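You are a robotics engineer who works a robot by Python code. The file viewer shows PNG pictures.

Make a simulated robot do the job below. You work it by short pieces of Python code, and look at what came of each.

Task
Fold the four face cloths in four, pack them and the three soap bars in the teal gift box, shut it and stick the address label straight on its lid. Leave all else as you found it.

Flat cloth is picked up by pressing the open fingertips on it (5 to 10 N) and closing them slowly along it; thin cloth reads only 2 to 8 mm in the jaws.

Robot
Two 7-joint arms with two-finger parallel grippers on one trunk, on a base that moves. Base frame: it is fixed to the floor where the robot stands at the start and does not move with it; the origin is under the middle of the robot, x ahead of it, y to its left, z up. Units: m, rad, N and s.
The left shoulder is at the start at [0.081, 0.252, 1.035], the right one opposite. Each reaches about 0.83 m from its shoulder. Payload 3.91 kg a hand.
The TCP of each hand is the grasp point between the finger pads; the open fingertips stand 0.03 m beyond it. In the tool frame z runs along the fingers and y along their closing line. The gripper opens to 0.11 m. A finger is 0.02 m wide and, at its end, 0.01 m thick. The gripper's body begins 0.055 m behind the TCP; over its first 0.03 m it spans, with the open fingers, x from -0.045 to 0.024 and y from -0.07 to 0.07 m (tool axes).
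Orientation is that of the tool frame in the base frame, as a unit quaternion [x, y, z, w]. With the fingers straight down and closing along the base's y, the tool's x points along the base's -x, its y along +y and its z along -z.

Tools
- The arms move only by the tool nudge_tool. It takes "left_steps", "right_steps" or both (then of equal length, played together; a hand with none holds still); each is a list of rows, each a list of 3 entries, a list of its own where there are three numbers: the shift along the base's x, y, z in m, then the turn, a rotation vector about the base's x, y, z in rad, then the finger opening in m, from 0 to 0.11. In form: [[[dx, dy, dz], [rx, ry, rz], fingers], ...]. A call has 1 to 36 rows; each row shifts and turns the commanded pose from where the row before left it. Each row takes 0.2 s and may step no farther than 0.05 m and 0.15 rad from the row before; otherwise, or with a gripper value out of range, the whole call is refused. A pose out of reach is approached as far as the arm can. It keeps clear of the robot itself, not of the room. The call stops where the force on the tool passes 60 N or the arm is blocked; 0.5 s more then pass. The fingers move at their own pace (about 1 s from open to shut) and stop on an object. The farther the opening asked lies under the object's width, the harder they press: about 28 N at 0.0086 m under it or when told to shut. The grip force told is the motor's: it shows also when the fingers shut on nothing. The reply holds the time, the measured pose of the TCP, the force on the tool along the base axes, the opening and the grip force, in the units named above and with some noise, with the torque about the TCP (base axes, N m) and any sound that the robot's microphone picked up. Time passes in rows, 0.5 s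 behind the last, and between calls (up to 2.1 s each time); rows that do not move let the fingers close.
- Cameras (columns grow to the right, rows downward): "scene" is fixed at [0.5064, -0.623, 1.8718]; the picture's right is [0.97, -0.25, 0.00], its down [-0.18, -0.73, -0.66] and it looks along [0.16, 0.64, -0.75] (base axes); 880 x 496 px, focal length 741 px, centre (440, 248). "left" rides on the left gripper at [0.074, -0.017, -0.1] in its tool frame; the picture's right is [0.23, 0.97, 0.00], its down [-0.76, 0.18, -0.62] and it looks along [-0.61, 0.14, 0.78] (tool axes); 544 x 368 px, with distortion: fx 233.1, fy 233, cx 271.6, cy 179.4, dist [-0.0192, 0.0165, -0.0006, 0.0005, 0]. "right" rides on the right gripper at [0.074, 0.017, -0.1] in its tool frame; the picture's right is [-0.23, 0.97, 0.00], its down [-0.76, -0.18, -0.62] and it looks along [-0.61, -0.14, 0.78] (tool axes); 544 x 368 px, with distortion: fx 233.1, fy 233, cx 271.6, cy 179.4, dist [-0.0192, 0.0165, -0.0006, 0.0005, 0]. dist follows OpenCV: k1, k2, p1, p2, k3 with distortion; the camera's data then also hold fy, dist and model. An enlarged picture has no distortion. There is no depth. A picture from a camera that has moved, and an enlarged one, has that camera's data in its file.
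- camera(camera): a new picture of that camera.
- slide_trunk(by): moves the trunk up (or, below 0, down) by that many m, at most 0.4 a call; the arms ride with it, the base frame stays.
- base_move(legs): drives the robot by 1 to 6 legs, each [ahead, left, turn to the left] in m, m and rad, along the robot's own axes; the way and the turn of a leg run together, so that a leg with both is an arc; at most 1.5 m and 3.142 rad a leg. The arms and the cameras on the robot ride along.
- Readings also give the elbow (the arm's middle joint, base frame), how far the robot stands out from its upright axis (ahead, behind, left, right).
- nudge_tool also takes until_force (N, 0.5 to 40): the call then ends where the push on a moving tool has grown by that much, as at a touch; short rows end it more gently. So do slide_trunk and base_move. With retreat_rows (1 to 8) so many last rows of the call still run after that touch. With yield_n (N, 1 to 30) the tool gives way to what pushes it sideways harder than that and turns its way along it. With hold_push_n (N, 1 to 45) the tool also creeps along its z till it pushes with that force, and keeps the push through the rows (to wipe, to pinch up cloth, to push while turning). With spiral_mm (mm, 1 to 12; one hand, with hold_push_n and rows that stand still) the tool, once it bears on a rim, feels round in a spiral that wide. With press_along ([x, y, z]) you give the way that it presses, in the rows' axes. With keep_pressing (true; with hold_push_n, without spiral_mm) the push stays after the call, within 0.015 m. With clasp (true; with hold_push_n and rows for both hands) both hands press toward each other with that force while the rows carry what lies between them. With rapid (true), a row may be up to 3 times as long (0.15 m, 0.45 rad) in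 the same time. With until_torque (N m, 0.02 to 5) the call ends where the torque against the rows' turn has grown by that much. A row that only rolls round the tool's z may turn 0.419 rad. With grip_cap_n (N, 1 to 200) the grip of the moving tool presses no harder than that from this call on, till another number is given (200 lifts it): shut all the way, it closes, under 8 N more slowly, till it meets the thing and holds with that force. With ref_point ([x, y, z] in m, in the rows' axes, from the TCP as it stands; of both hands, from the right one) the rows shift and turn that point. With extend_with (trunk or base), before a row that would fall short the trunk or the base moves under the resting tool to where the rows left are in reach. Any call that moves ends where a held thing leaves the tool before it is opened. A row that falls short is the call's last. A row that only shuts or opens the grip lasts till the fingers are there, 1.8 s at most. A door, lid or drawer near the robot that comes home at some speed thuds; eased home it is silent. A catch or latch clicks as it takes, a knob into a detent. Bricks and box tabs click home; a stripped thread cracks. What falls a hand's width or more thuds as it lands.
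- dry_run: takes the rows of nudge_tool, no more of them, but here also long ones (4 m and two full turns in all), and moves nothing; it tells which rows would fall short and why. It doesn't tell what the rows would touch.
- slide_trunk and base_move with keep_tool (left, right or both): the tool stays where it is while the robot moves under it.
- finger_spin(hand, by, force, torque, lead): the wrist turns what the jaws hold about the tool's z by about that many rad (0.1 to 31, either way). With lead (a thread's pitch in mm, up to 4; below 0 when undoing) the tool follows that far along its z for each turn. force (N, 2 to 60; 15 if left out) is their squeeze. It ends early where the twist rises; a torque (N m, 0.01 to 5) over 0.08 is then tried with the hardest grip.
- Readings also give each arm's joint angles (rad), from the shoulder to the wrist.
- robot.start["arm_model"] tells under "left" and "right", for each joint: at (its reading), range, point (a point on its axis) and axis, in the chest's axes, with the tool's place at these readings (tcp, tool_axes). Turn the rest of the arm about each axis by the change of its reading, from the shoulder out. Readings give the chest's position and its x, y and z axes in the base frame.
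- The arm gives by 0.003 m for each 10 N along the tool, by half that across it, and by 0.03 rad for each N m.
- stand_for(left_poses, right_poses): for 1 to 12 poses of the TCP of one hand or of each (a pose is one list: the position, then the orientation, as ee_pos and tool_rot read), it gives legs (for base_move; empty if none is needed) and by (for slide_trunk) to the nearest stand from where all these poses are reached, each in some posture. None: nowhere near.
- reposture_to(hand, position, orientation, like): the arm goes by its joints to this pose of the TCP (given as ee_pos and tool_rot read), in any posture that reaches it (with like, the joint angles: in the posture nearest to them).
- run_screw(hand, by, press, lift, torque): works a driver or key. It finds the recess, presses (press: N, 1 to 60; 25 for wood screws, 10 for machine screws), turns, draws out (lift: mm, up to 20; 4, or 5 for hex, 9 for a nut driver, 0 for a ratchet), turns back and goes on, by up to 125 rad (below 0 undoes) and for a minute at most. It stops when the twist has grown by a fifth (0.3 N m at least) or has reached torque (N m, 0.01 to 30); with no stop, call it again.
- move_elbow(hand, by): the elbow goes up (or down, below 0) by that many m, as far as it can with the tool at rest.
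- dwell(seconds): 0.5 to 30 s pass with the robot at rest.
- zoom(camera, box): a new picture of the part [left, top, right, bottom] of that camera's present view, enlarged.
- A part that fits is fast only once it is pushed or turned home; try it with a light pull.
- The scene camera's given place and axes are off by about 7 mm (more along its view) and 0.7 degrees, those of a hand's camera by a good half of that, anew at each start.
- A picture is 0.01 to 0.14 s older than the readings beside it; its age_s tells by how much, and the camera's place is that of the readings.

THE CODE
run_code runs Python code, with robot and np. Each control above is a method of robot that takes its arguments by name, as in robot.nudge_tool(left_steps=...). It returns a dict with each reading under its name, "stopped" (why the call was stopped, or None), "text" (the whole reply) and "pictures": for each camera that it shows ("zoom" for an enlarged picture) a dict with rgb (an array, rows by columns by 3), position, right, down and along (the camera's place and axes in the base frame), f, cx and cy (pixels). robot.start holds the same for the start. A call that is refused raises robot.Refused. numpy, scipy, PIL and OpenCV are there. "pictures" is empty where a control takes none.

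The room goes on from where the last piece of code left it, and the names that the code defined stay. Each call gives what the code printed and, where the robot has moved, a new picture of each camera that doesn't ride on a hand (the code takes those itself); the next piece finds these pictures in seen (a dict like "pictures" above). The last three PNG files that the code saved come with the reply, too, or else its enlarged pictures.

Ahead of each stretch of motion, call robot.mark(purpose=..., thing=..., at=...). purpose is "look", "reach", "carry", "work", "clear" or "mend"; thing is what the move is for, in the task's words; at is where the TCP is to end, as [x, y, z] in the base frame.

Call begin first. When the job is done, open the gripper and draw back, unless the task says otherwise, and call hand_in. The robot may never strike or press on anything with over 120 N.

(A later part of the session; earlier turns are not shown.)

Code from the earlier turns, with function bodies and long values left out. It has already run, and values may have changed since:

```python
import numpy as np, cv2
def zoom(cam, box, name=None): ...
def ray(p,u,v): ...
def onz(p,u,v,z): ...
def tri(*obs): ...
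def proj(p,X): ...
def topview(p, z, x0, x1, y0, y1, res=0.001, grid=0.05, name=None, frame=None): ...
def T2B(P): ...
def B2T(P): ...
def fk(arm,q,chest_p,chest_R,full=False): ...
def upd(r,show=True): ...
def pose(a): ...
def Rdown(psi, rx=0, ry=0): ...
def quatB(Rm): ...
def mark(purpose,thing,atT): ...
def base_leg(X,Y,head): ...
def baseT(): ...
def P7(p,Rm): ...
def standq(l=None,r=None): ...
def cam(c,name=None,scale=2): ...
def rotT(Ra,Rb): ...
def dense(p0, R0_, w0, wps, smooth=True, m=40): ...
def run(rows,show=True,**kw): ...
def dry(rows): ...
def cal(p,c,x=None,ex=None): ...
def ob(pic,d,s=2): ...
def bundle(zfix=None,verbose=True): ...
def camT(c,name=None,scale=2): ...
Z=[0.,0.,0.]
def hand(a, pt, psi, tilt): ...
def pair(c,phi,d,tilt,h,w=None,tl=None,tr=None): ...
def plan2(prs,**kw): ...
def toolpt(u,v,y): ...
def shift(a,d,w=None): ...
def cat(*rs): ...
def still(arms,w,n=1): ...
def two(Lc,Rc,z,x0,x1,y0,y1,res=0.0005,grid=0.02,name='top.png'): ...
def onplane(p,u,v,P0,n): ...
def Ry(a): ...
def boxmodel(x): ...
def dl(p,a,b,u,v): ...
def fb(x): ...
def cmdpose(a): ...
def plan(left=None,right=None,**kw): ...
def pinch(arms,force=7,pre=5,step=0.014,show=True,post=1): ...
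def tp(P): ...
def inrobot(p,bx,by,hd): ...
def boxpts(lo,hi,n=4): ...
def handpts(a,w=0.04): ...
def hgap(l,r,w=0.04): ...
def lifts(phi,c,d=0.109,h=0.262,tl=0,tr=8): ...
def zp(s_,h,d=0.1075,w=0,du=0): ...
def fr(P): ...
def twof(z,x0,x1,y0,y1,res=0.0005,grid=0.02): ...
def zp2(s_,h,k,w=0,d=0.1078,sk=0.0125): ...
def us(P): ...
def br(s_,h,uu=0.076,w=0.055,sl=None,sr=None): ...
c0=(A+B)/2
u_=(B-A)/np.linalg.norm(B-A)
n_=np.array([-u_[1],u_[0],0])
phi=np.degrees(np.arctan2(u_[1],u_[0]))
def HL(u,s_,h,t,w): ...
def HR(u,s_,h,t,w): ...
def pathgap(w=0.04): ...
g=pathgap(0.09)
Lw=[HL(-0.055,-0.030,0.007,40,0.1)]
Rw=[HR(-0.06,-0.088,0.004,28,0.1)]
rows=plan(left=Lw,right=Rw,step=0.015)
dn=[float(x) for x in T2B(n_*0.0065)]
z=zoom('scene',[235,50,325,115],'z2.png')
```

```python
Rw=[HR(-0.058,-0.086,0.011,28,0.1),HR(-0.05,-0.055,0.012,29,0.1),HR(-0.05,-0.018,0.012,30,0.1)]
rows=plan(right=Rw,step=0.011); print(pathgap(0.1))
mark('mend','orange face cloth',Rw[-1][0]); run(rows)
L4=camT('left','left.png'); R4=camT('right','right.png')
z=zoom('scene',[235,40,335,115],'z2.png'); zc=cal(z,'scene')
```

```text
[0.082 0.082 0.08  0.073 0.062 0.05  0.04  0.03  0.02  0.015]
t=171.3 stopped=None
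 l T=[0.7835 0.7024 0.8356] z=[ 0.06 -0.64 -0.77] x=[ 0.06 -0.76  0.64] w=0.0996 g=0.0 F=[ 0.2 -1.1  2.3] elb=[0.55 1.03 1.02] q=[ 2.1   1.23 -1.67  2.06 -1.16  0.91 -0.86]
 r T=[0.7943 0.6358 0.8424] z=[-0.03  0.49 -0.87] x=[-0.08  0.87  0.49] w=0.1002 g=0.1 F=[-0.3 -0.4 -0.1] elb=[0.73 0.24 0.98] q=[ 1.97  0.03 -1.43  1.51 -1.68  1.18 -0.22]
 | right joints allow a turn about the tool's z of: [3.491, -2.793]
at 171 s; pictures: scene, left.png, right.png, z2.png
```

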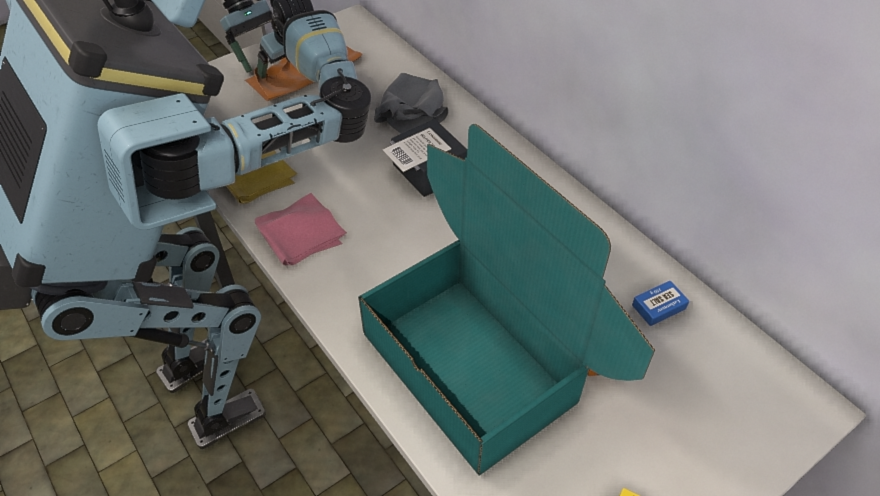

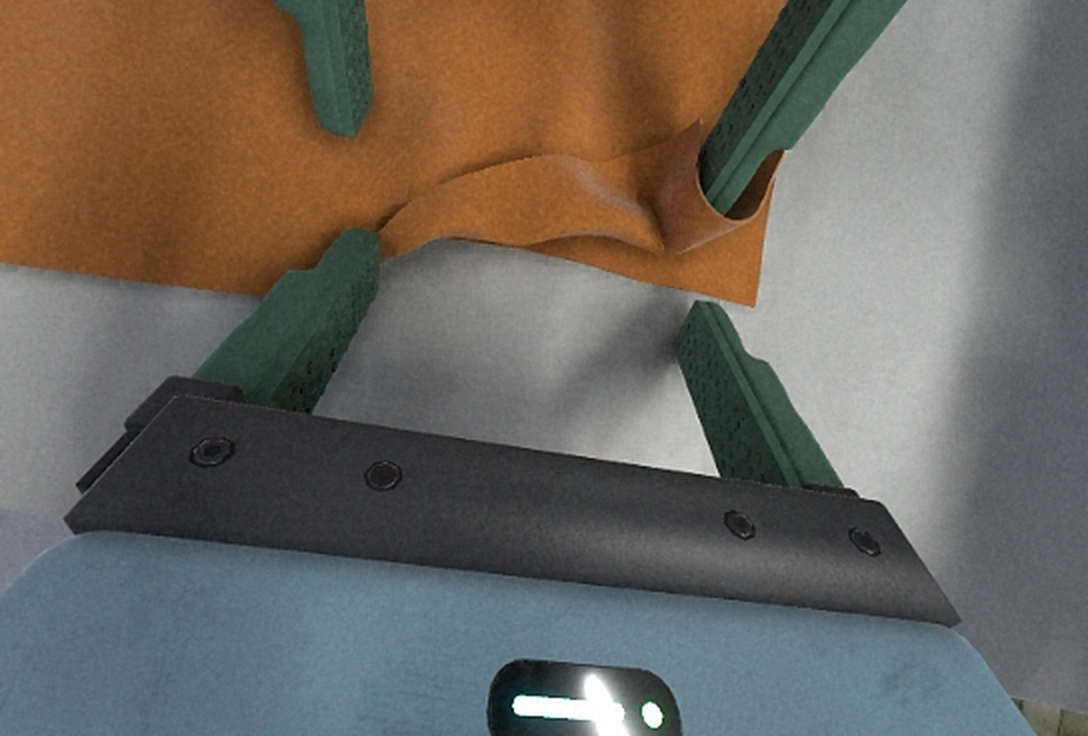

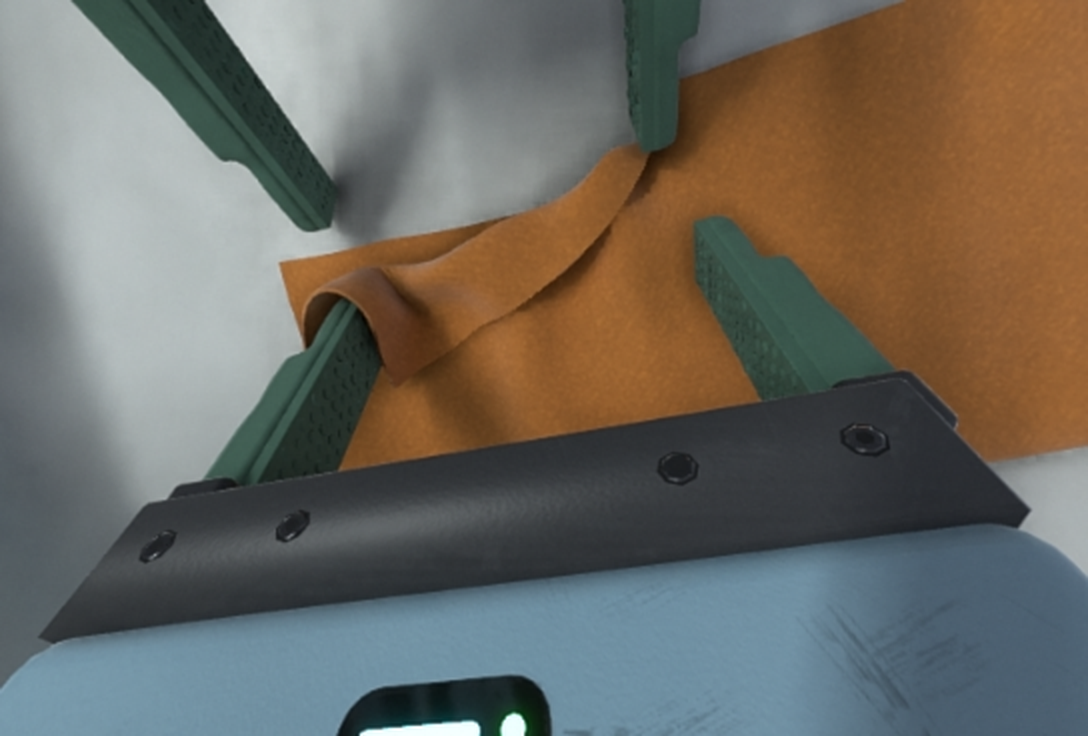

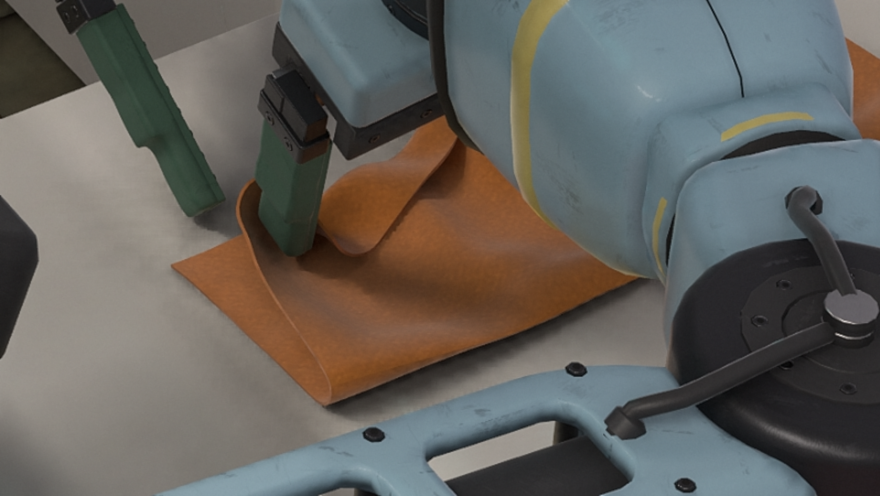

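```python
print(us(tri((L4,697/2,121/2),(R4,396/2,386/2))[0]),tri((L4,697/2,121/2),(R4,396/2,386/2),(zc,355,255)), us(tri((L4,697/2,121/2),(zc,355,255))[0]), us(tri((R4,396/2,386/2),(zc,355,255))[0]))
print('bottom corner',us(tri((L4,755/2,307/2),(zc,171,266))[0]),us(tri((R4,280/2,263/2),(zc,171,266))[0]),us(tri((L4,755/2,307/2),(R4,280/2,263/2))[0]))
t,Rm=pose('right')
for x in(-0.01,0.01):
    for y in(-0.05,0.05): print(x,y,us(t+Rm@[x,y,0.03]))
a=zoom('right',[130,100,280,210],'z1.png'); b=zoom('left',[270,40,410,160],'z3.png')
```

```text
[-0.0909 -0.0265  0.036 ] (array([0.7494, 0.6181, 0.8195]), [0.0025, 0.0059, 0.0046]) [-0.0954 -0.038   0.0189] [-0.096  -0.032   0.0172]
bottom corner [-0.1371  0.0155  0.0043] [-0.1376  0.02    0.003 ] [-0.128   0.018   0.0178]
-0.01 -0.05 [-0.0995 -0.0139  0.0108]
-0.01 0.05 [ 0.0005 -0.0142  0.012 ]
0.01 -0.05 [-0.0995  0.0034  0.0206]
0.01 0.05 [0.0005 0.0032 0.0219]
at 171 s; pictures: z1.png, z3.png
```

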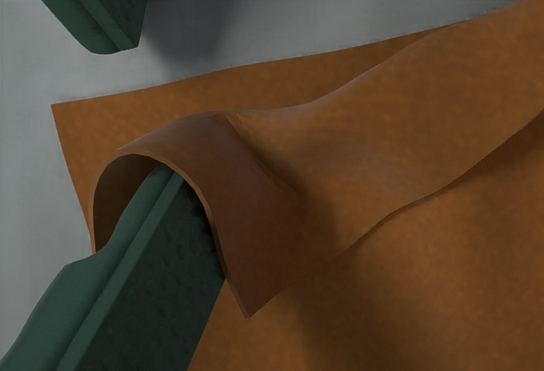

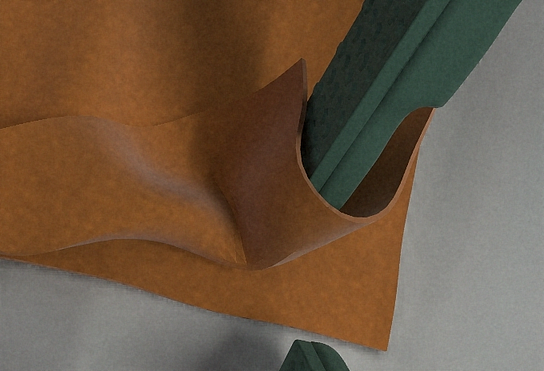

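```python
Rw=[HR(-0.054,-0.018,0.018,30,0.09),HR(-0.091,-0.018,0.018,30,0.014)]
rows=plan(right=Rw,step=0.007,smooth=False,ease=False); print(pathgap(0.06))
mark('mend','orange face cloth',Rw[-1][0]); run(cat(rows,still(['right'],0.0,2)))
L4=camT('left','left.png'); R4=camT('right','right.png')
z=zoom('scene',[235,40,335,115],'z2.png'); zc=cal(z,'scene')
```

```text
[0.017 0.018 0.019 0.019 0.019 0.021 0.025 0.027]
t=174.0 stopped=None
 l T=[0.7834 0.7024 0.8356] z=[ 0.06 -0.64 -0.77] x=[ 0.06 -0.76  0.64] w=0.0996 g=0.0 F=[ 0.1 -1.2  2.3] elb=[0.55 1.03 1.02] q=[ 2.1   1.23 -1.67  2.06 -1.16  0.91 -0.86]
 r T=[0.7524 0.6327 0.8497] z=[-0.04  0.5  -0.86] x=[-0.07  0.86  0.5 ] w=0.0019 g=28.0 F=[ 0.1 -0.1 -0.1] elb=[0.74 0.23 0.98] q=[ 1.97  0.06 -1.44  1.67 -1.71  1.18 -0.07]
 | right joints allow a turn about the tool's z of: [3.142, -2.793]
at 174 s; pictures: scene, left.png, right.png, z2.png
```

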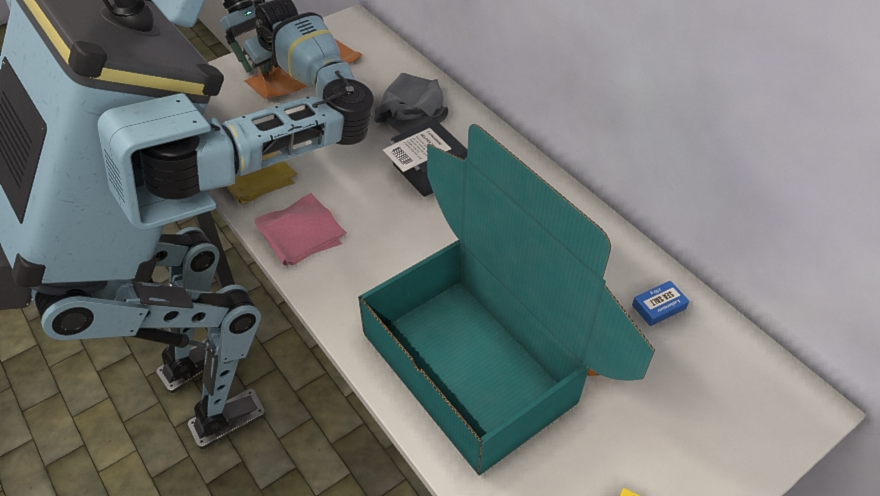

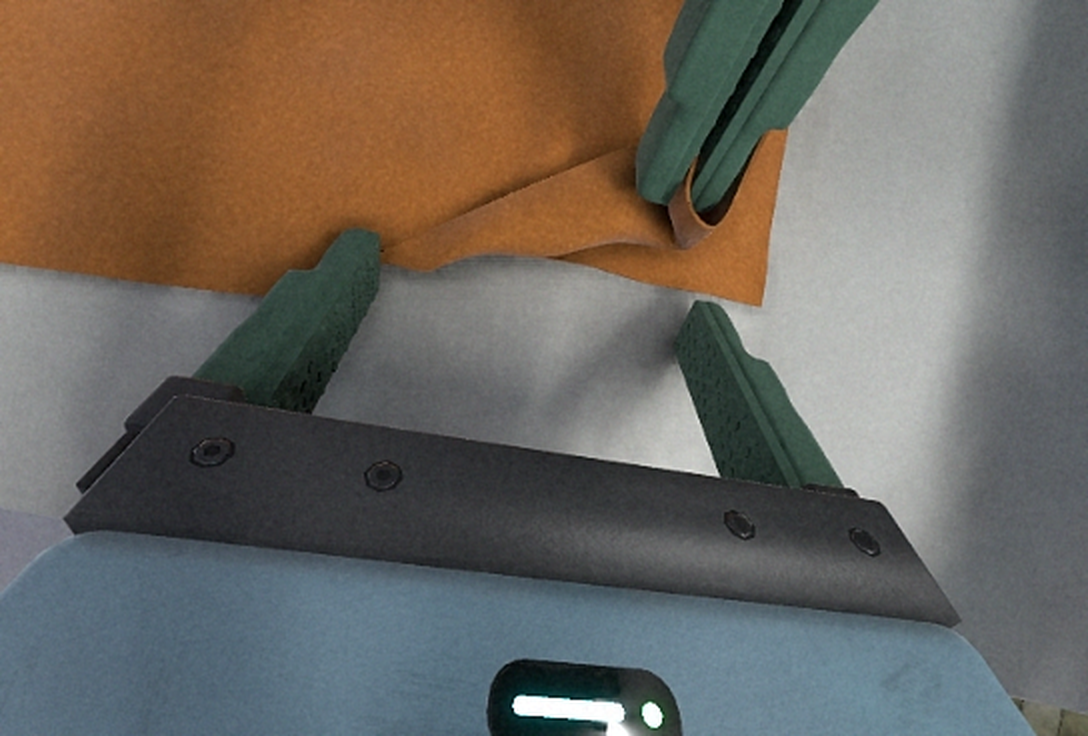

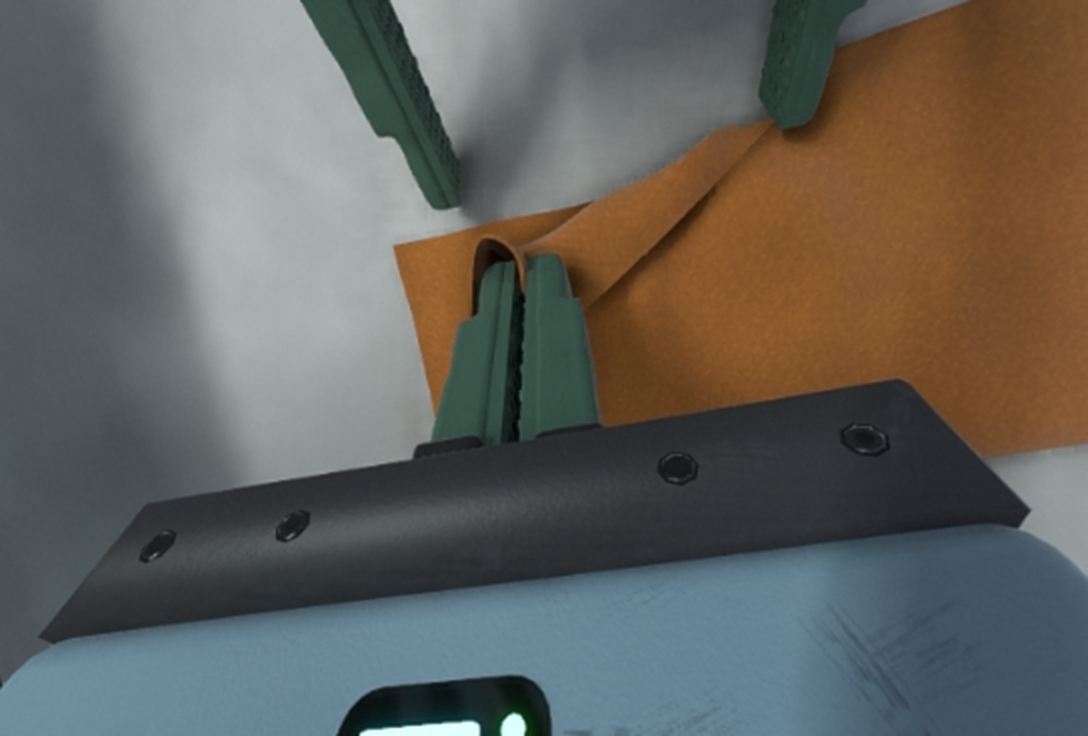

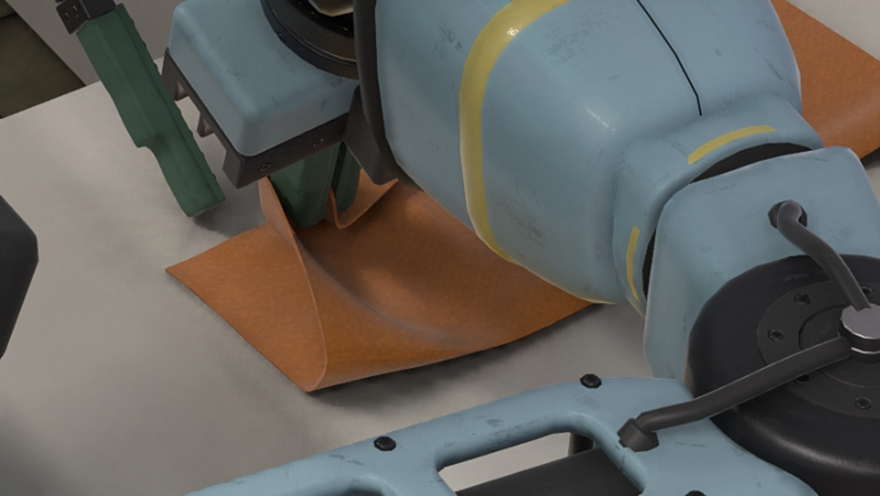

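```python
def H(a,u,s_,h,dpsi,t,w): return (*hand(a,[*(c0+s_*n_+u*u_)[:2],h],phi+dpsi,t),w)
Lw=[H('left',-0.05,0.042,0.025,270,40,0.09),H('left',0.04,0.055,0.055,232,20,0.05),H('left',0.105,0.035,0.045,186,0,0.022)]
Rw=[(*pose('right'),0),H('right',-0.097,-0.012,0.028,125,18,0),H('right',-0.112,-0.008,0.04,180,0,0)]
rows=plan(left=Lw,right=Rw,step=0.025); dry(rows); print(pathgap(0.05))
```

```text
DRY 16 rows: every row is in reach
[0.023 0.024 0.028 0.026 0.042 0.049 0.047 0.049 0.047 0.041 0.035 0.031
 0.032 0.04  0.052 0.063 0.066]
at 174 s; pictures: scene
```

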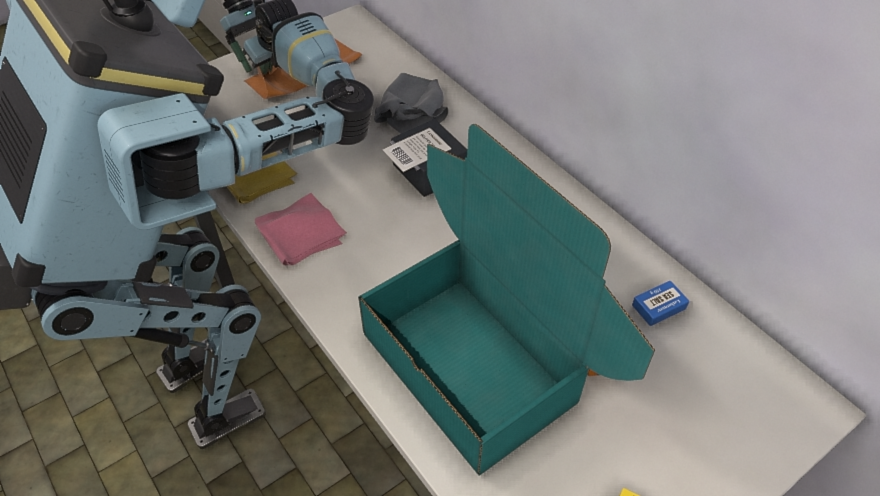

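```python
mark('mend','orange face cloth',Lw[-1][0]); run(rows)
L4=camT('left','left.png'); R4=camT('right','right.png')
twof(0.805,-0.18,0.18,-0.16,0.10)
```

```text
t=178.0 stopped=None
 l T=[0.9437 0.7035 0.881 ] z=[ 0.  0. -1.] x=[-0.98 -0.19 -0.  ] w=0.0238 g=0.0 F=[ 0.2  0.1 -0.3] elb=[0.7  0.89 1.07] q=[ 2.3   0.6  -1.69  1.35 -1.46  1.56 -2.2 ]
 r T=[0.7322 0.6427 0.8708] z=[ 0. -0. -1.] x=[-1.   -0.08 -0.  ] w=0.0019 g=28.1 F=[ 0.  -0.2  0. ] elb=[0.72 0.34 1.03] q=[ 2.13 -0.26 -1.46  1.38 -1.63  1.69 -1.59]
 | left joints allow a turn about the tool's z of: [0.698, -5.236] | right joints allow a turn about the tool's z of: [4.538, -1.396]
code4:19: RuntimeWarning: overflow encountered in cast
  im=cv2.remap(p['rgb'],u.reshape(X.shape).astype(np.float32),v.reshape(X.shape).astype(np.float32),cv2.INTER_CUBIC)
at 178 s; pictures: scene, left.png, right.png, top.png
```

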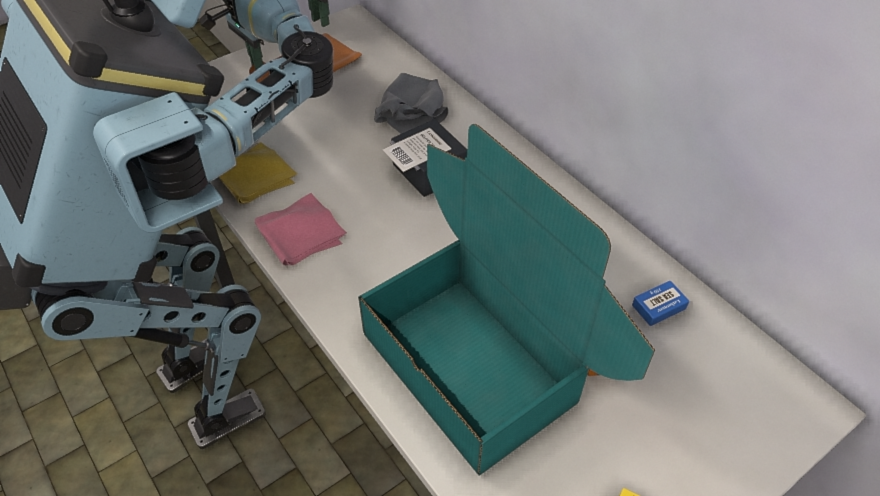

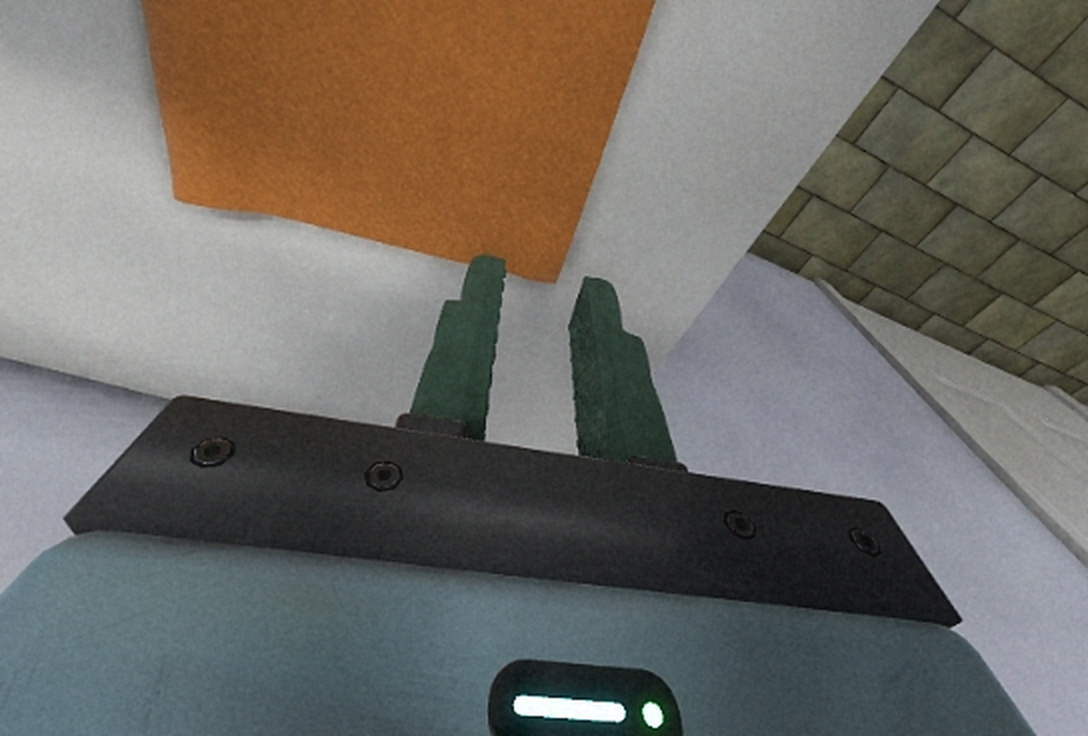

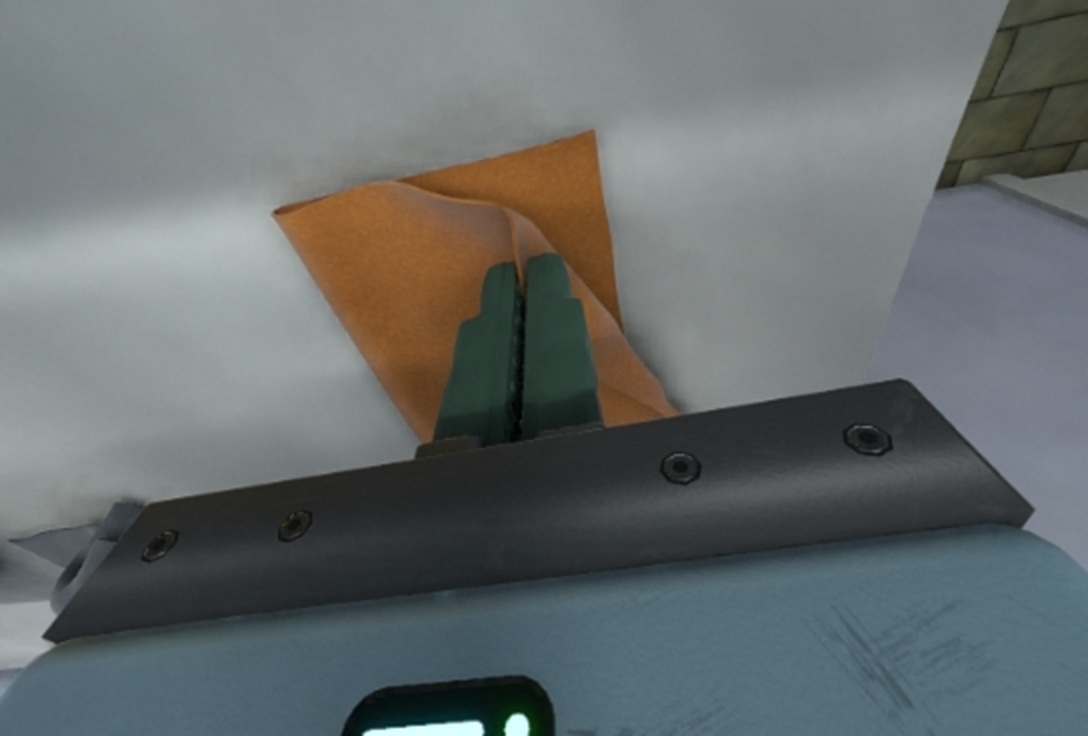

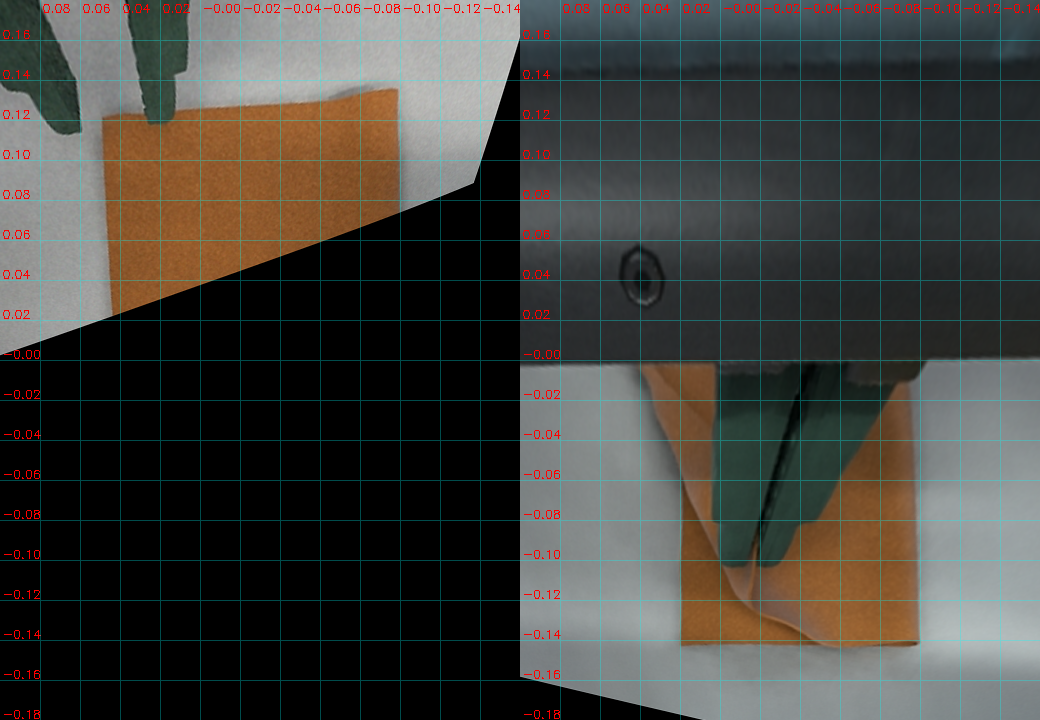

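```python
Lw=[H('left',0.100,0.036,0.03,235,0,0.028),H('left',0.099,0.0365,0.015,273,0,0.028),H('left',0.099,0.0365,0.003,273,0,0.028)]
rows=plan(left=Lw,step=0.015); dry(rows); print(pathgap(0.03))
mark('mend','orange face cloth',Lw[-1][0]); run(rows,show=False)
pinch(['left'],force=7,step=0.0085,pre=4)
L4=camT('left','left.png')
```

```text
DRY 14 rows: every row is in reach
[0.065 0.067 0.069 0.074 0.08  0.087 0.096 0.097 0.095 0.091 0.09  0.09
 0.093 0.094 0.094]
t=183.6 stopped=None
 l T=[0.9377 0.7046 0.8373] z=[ 0.   -0.01 -1.  ] x=[ 0.14 -0.99  0.01] w=0.0016 g=28.5 F=[-1.9 -0.3  6.9] elb=[0.7  0.9  1.06] q=[ 2.25  0.62 -1.74  1.39 -1.48  1.46 -0.67]
 r T=[0.7318 0.6424 0.8709] z=[ 0. -0. -1.] x=[-1.   -0.08 -0.  ] w=0.0019 g=28.2 F=[0.9 0.4 0.1] elb=[0.72 0.34 1.02] q=[ 2.11 -0.26 -1.44  1.38 -1.65  1.71 -1.6 ]
 | left joints allow a turn about the tool's z of: [2.269, -3.665]
at 184 s; pictures: scene, left.png
```

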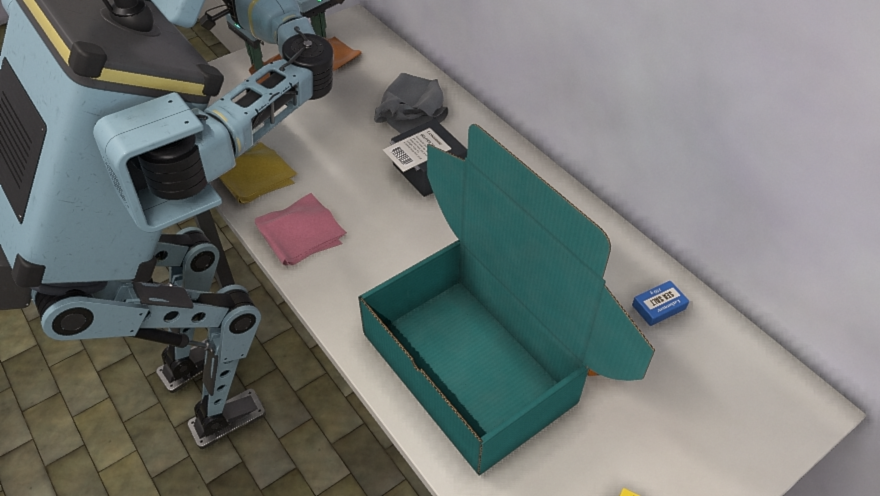

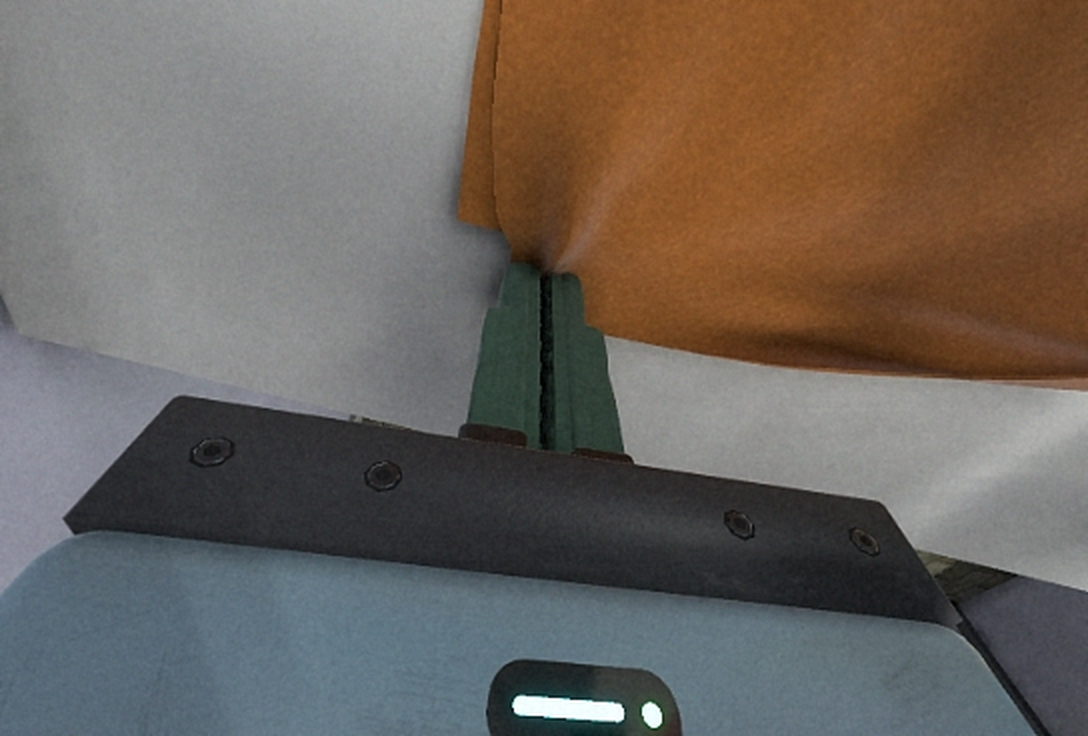

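```python
Lw=[H('left',0.097,0.034,0.012,273,0,0),H('left',0.099,0.0,0.062,273,0,0),H('left',0.102,-0.05,0.10,273,0,0),H('left',0.104,-0.105,0.112,273,0,0)]
Rw=[H('right',-0.106,-0.010,0.042,180,0,0),H('right',-0.106,-0.025,0.07,180,0,0),H('right',-0.105,-0.06,0.10,180,0,0),H('right',-0.104,-0.105,0.112,180,0,0)]
rows=plan(left=Lw,right=Rw,step=0.016); dry(rows); print(pathgap(0.0))
mark('mend','orange face cloth',Lw[-1][0]); run(rows)
L4=camT('left','left.png'); R4=camT('right','right.png')
twof(0.803,-0.18,0.18,-0.18,0.08)
```

```text
DRY 14 rows: every row is in reach
[0.094 0.088 0.086 0.086 0.087 0.087 0.088 0.088 0.088 0.089 0.089 0.089
 0.09  0.09  0.09 ]
t=186.8 stopped=None
 l T=[0.9543 0.5659 0.9467] z=[-0. -0. -1.] x=[ 0.14 -0.99  0.  ] w=0.0016 g=27.7 F=[-0.   0.2 -0.1] elb=[0.73 0.78 1.11] q=[ 2.37  0.24 -1.65  1.08 -1.37  1.65 -0.59]
 r T=[0.7475 0.5476 0.9429] z=[ 0.   -0.01 -1.  ] x=[-1.   -0.08 -0.  ] w=0.0019 g=27.7 F=[ 0.1 -0.   0.2] elb=[0.74 0.24 1.08] q=[ 2.27  0.02 -1.41  1.64 -1.44  1.73 -1.59]
 | left joints allow a turn about the tool's z of: [2.269, -3.665] | right joints allow a turn about the tool's z of: [4.887, -1.396]
at 187 s; pictures: scene, left.png, right.png, top.png
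```

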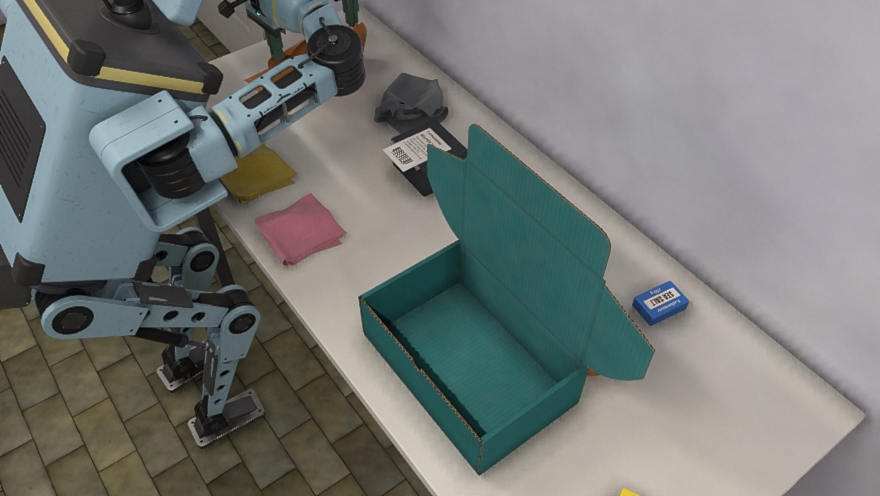

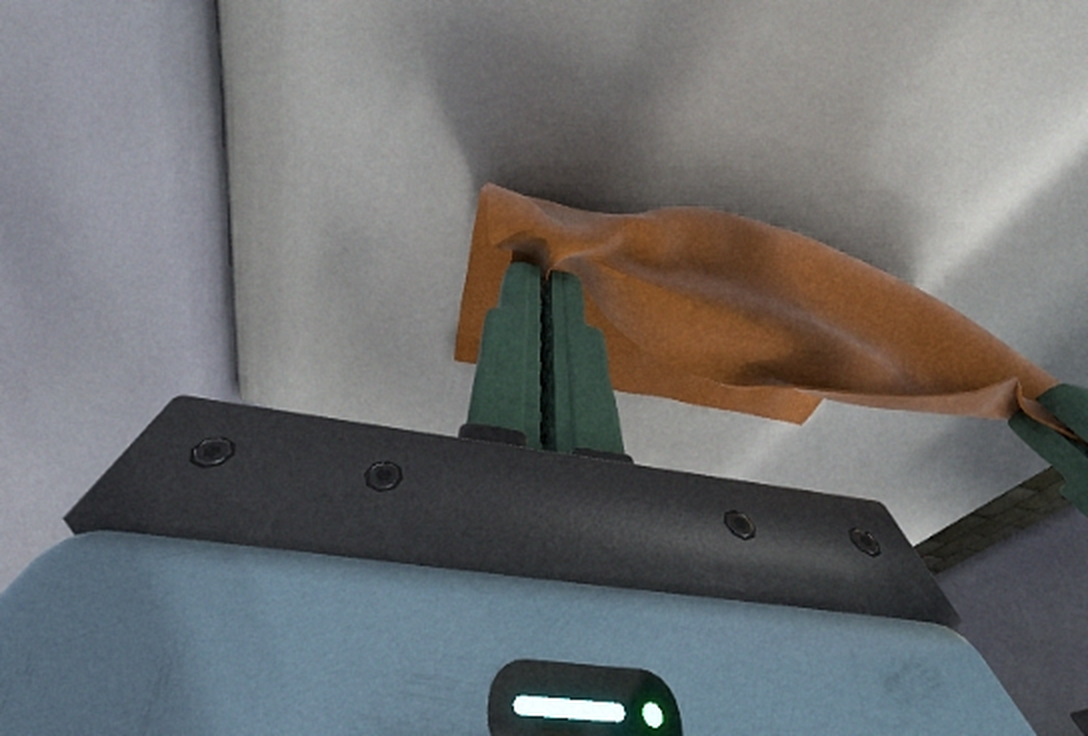

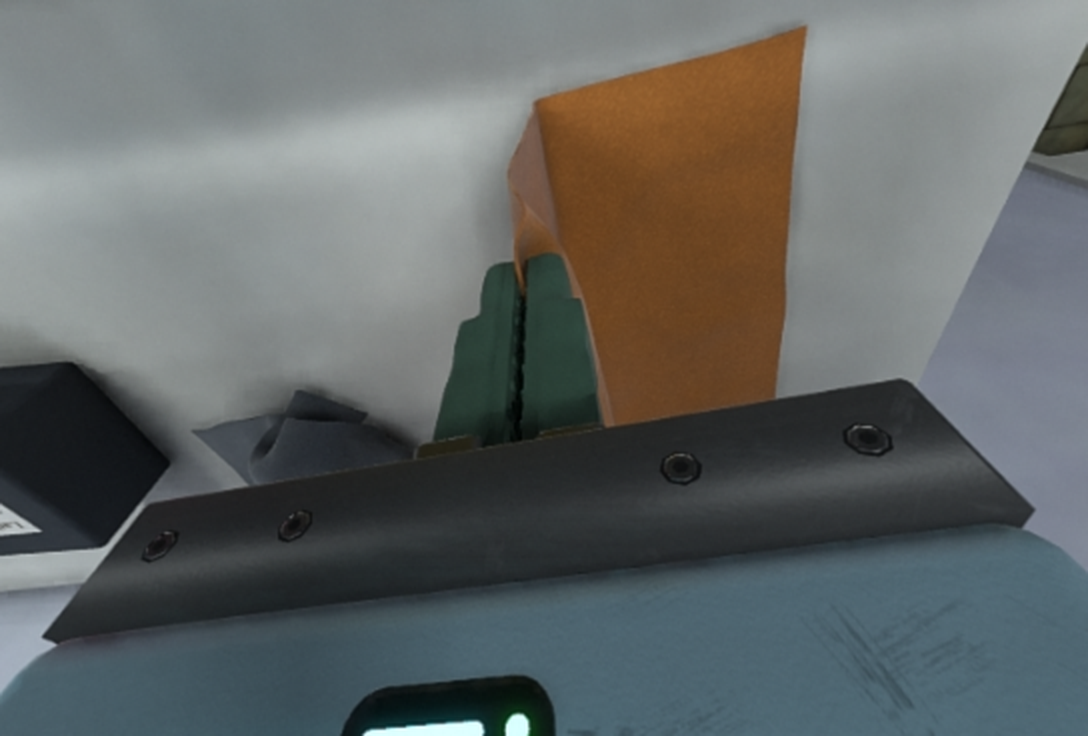

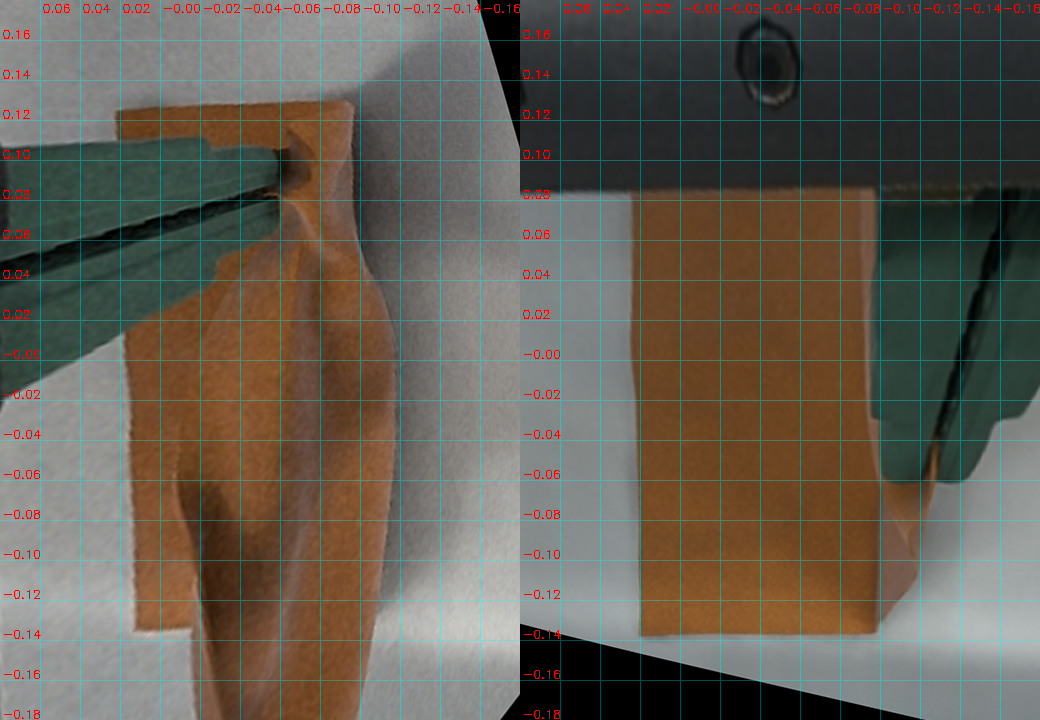

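```python
Lw=[H('left',0.106,-0.135,0.100,273,0,0),H('left',0.106,-0.165,0.078,273,0,0)]
Rw=[H('right',-0.109,-0.135,0.100,180,0,0),H('right',-0.110,-0.165,0.078,180,0,0)]
rows=plan(left=Lw,right=Rw,step=0.016); dry(rows)
mark('mend','orange face cloth',Lw[-1][0]); run(rows)
L4=camT('left','left.png'); R4=camT('right','right.png')
twof(0.803,-0.18,0.18,-0.22,0.06)
```

```text
DRY 6 rows: every row is in reach
t=188.8 stopped=None
 l T=[0.962  0.5039 0.9146] z=[-0.  0. -1.] x=[ 0.14 -0.99 -0.  ] w=0.0016 g=27.8 F=[-0.4  0.2 -0.4] elb=[0.74 0.71 1.09] q=[ 2.31  0.05 -1.66  0.9  -1.4   1.61 -0.58]
 r T=[0.7468 0.4858 0.909 ] z=[ 0.    0.01 -1.  ] x=[-1.   -0.08 -0.  ] w=0.0019 g=28.6 F=[0.  0.1 0.2] elb=[0.74 0.18 1.06] q=[ 2.2   0.22 -1.44  1.85 -1.49  1.69 -1.59]
 | left joints allow a turn about the tool's z of: [2.443, -3.665] | right joints allow a turn about the tool's z of: [4.887, -1.396]
at 189 s; pictures: scene, left.png, right.png, top.png
```

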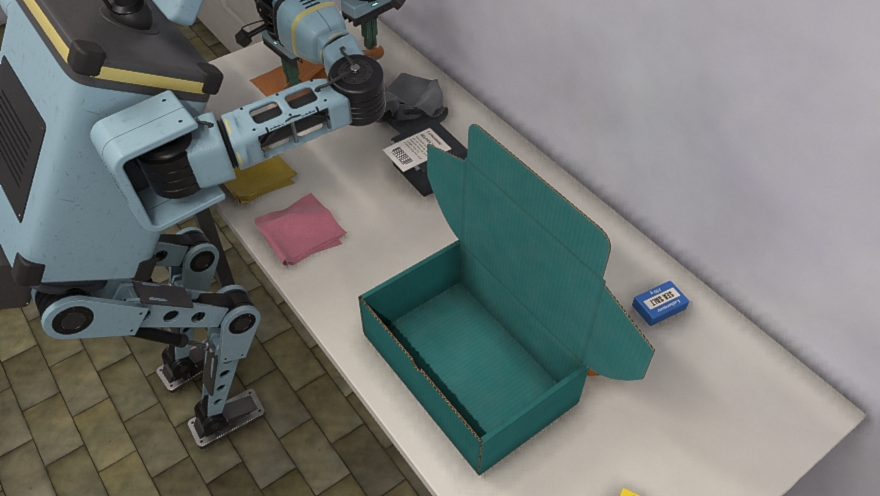

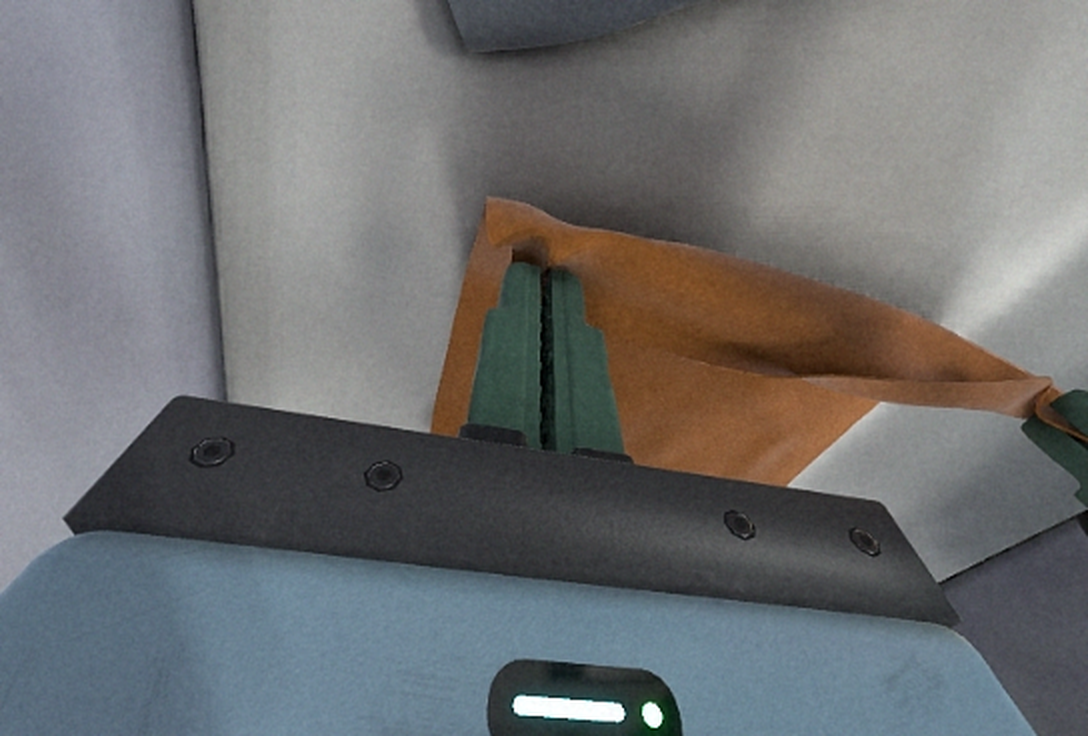

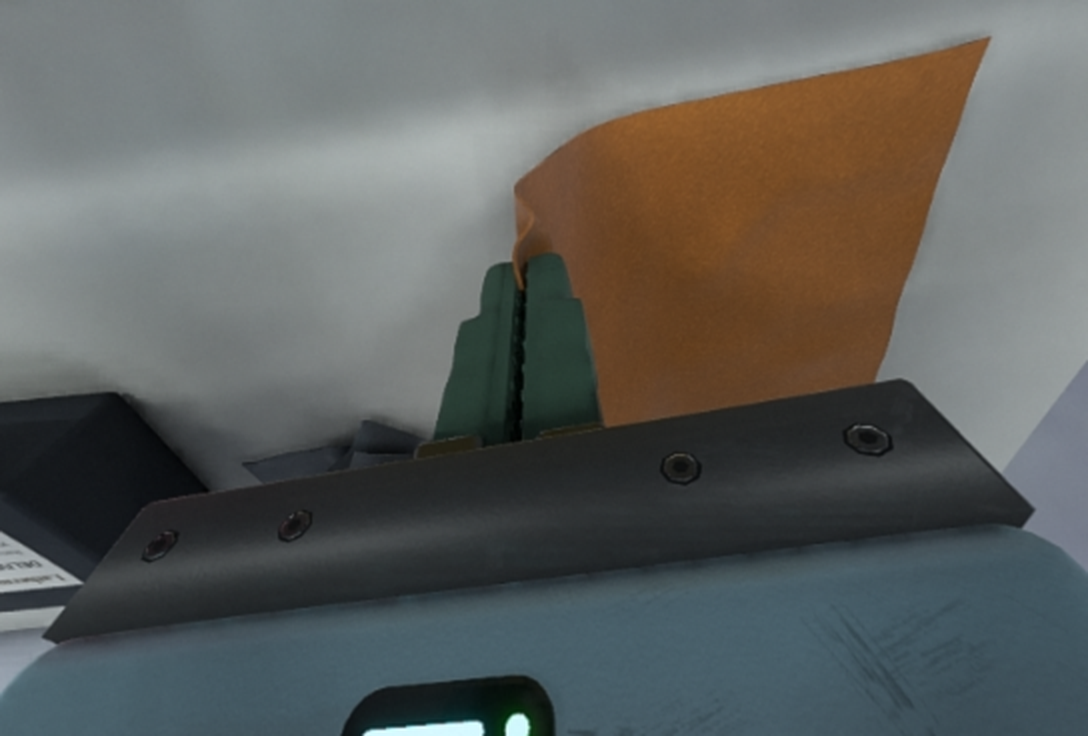

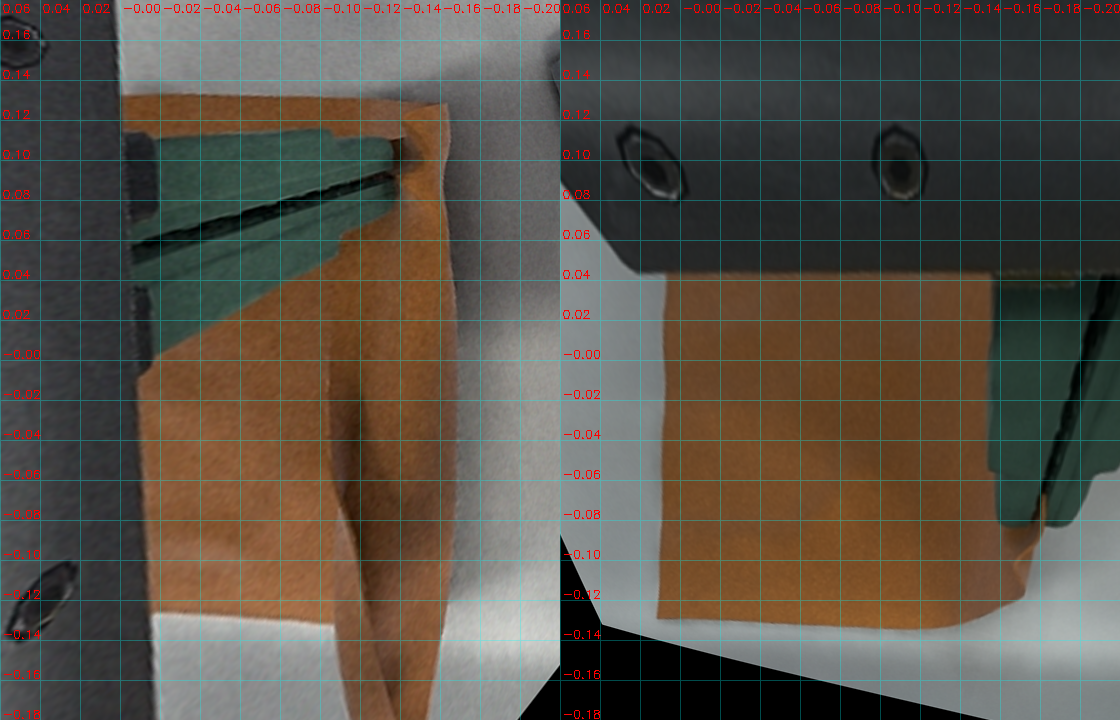

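```python
arc=[(-0.132,0.098),(-0.092,0.103),(-0.052,0.082),(-0.026,0.045)]
Lw=[H('left',0.108,s_,h,271,0,0) for s_,h in arc]
Rw=[H('right',-0.109,s_+0.002*(i+1),h,180+15*(i+1),0,0) for i,(s_,h) in enumerate(arc)]
rows=plan(left=Lw,right=Rw,step=0.017); dry(rows); print(pathgap(0))
mark('mend','orange face cloth',Lw[-1][0]); run(rows)
L4=camT('left','left.png'); R4=camT('right','right.png')
twof(0.803,-0.18,0.18,-0.18,0.06)
```

```text
DRY 12 rows: every row is in reach
[0.098 0.099 0.096 0.094 0.091 0.088 0.086 0.085 0.082 0.079 0.077 0.075
 0.074]
t=191.6 stopped=None
 l T=[0.9502 0.6448 0.8817] z=[ 0.  0. -1.] x=[ 0.1  -0.99  0.  ] w=0.0016 g=27.6 F=[-3.5  0.6 -0.4] elb=[0.72 0.85 1.08] q=[ 2.31  0.46 -1.71  1.28 -1.42  1.54 -0.66]
 r T=[0.7367 0.6333 0.876 ] z=[ 0. -0. -1.] x=[-0.42 -0.91 -0.  ] w=0.0019 g=28.2 F=[ 3.6 -0.6  0.1] elb=[0.72 0.33 1.04] q=[ 2.18 -0.22 -1.5   1.41 -1.57  1.64 -2.64]
 | left joints allow a turn about the tool's z of: [2.269, -3.665] | right joints allow a turn about the tool's z of: [5.585, -0.349]
at 192 s; pictures: scene, left.png, right.png, top.png
```

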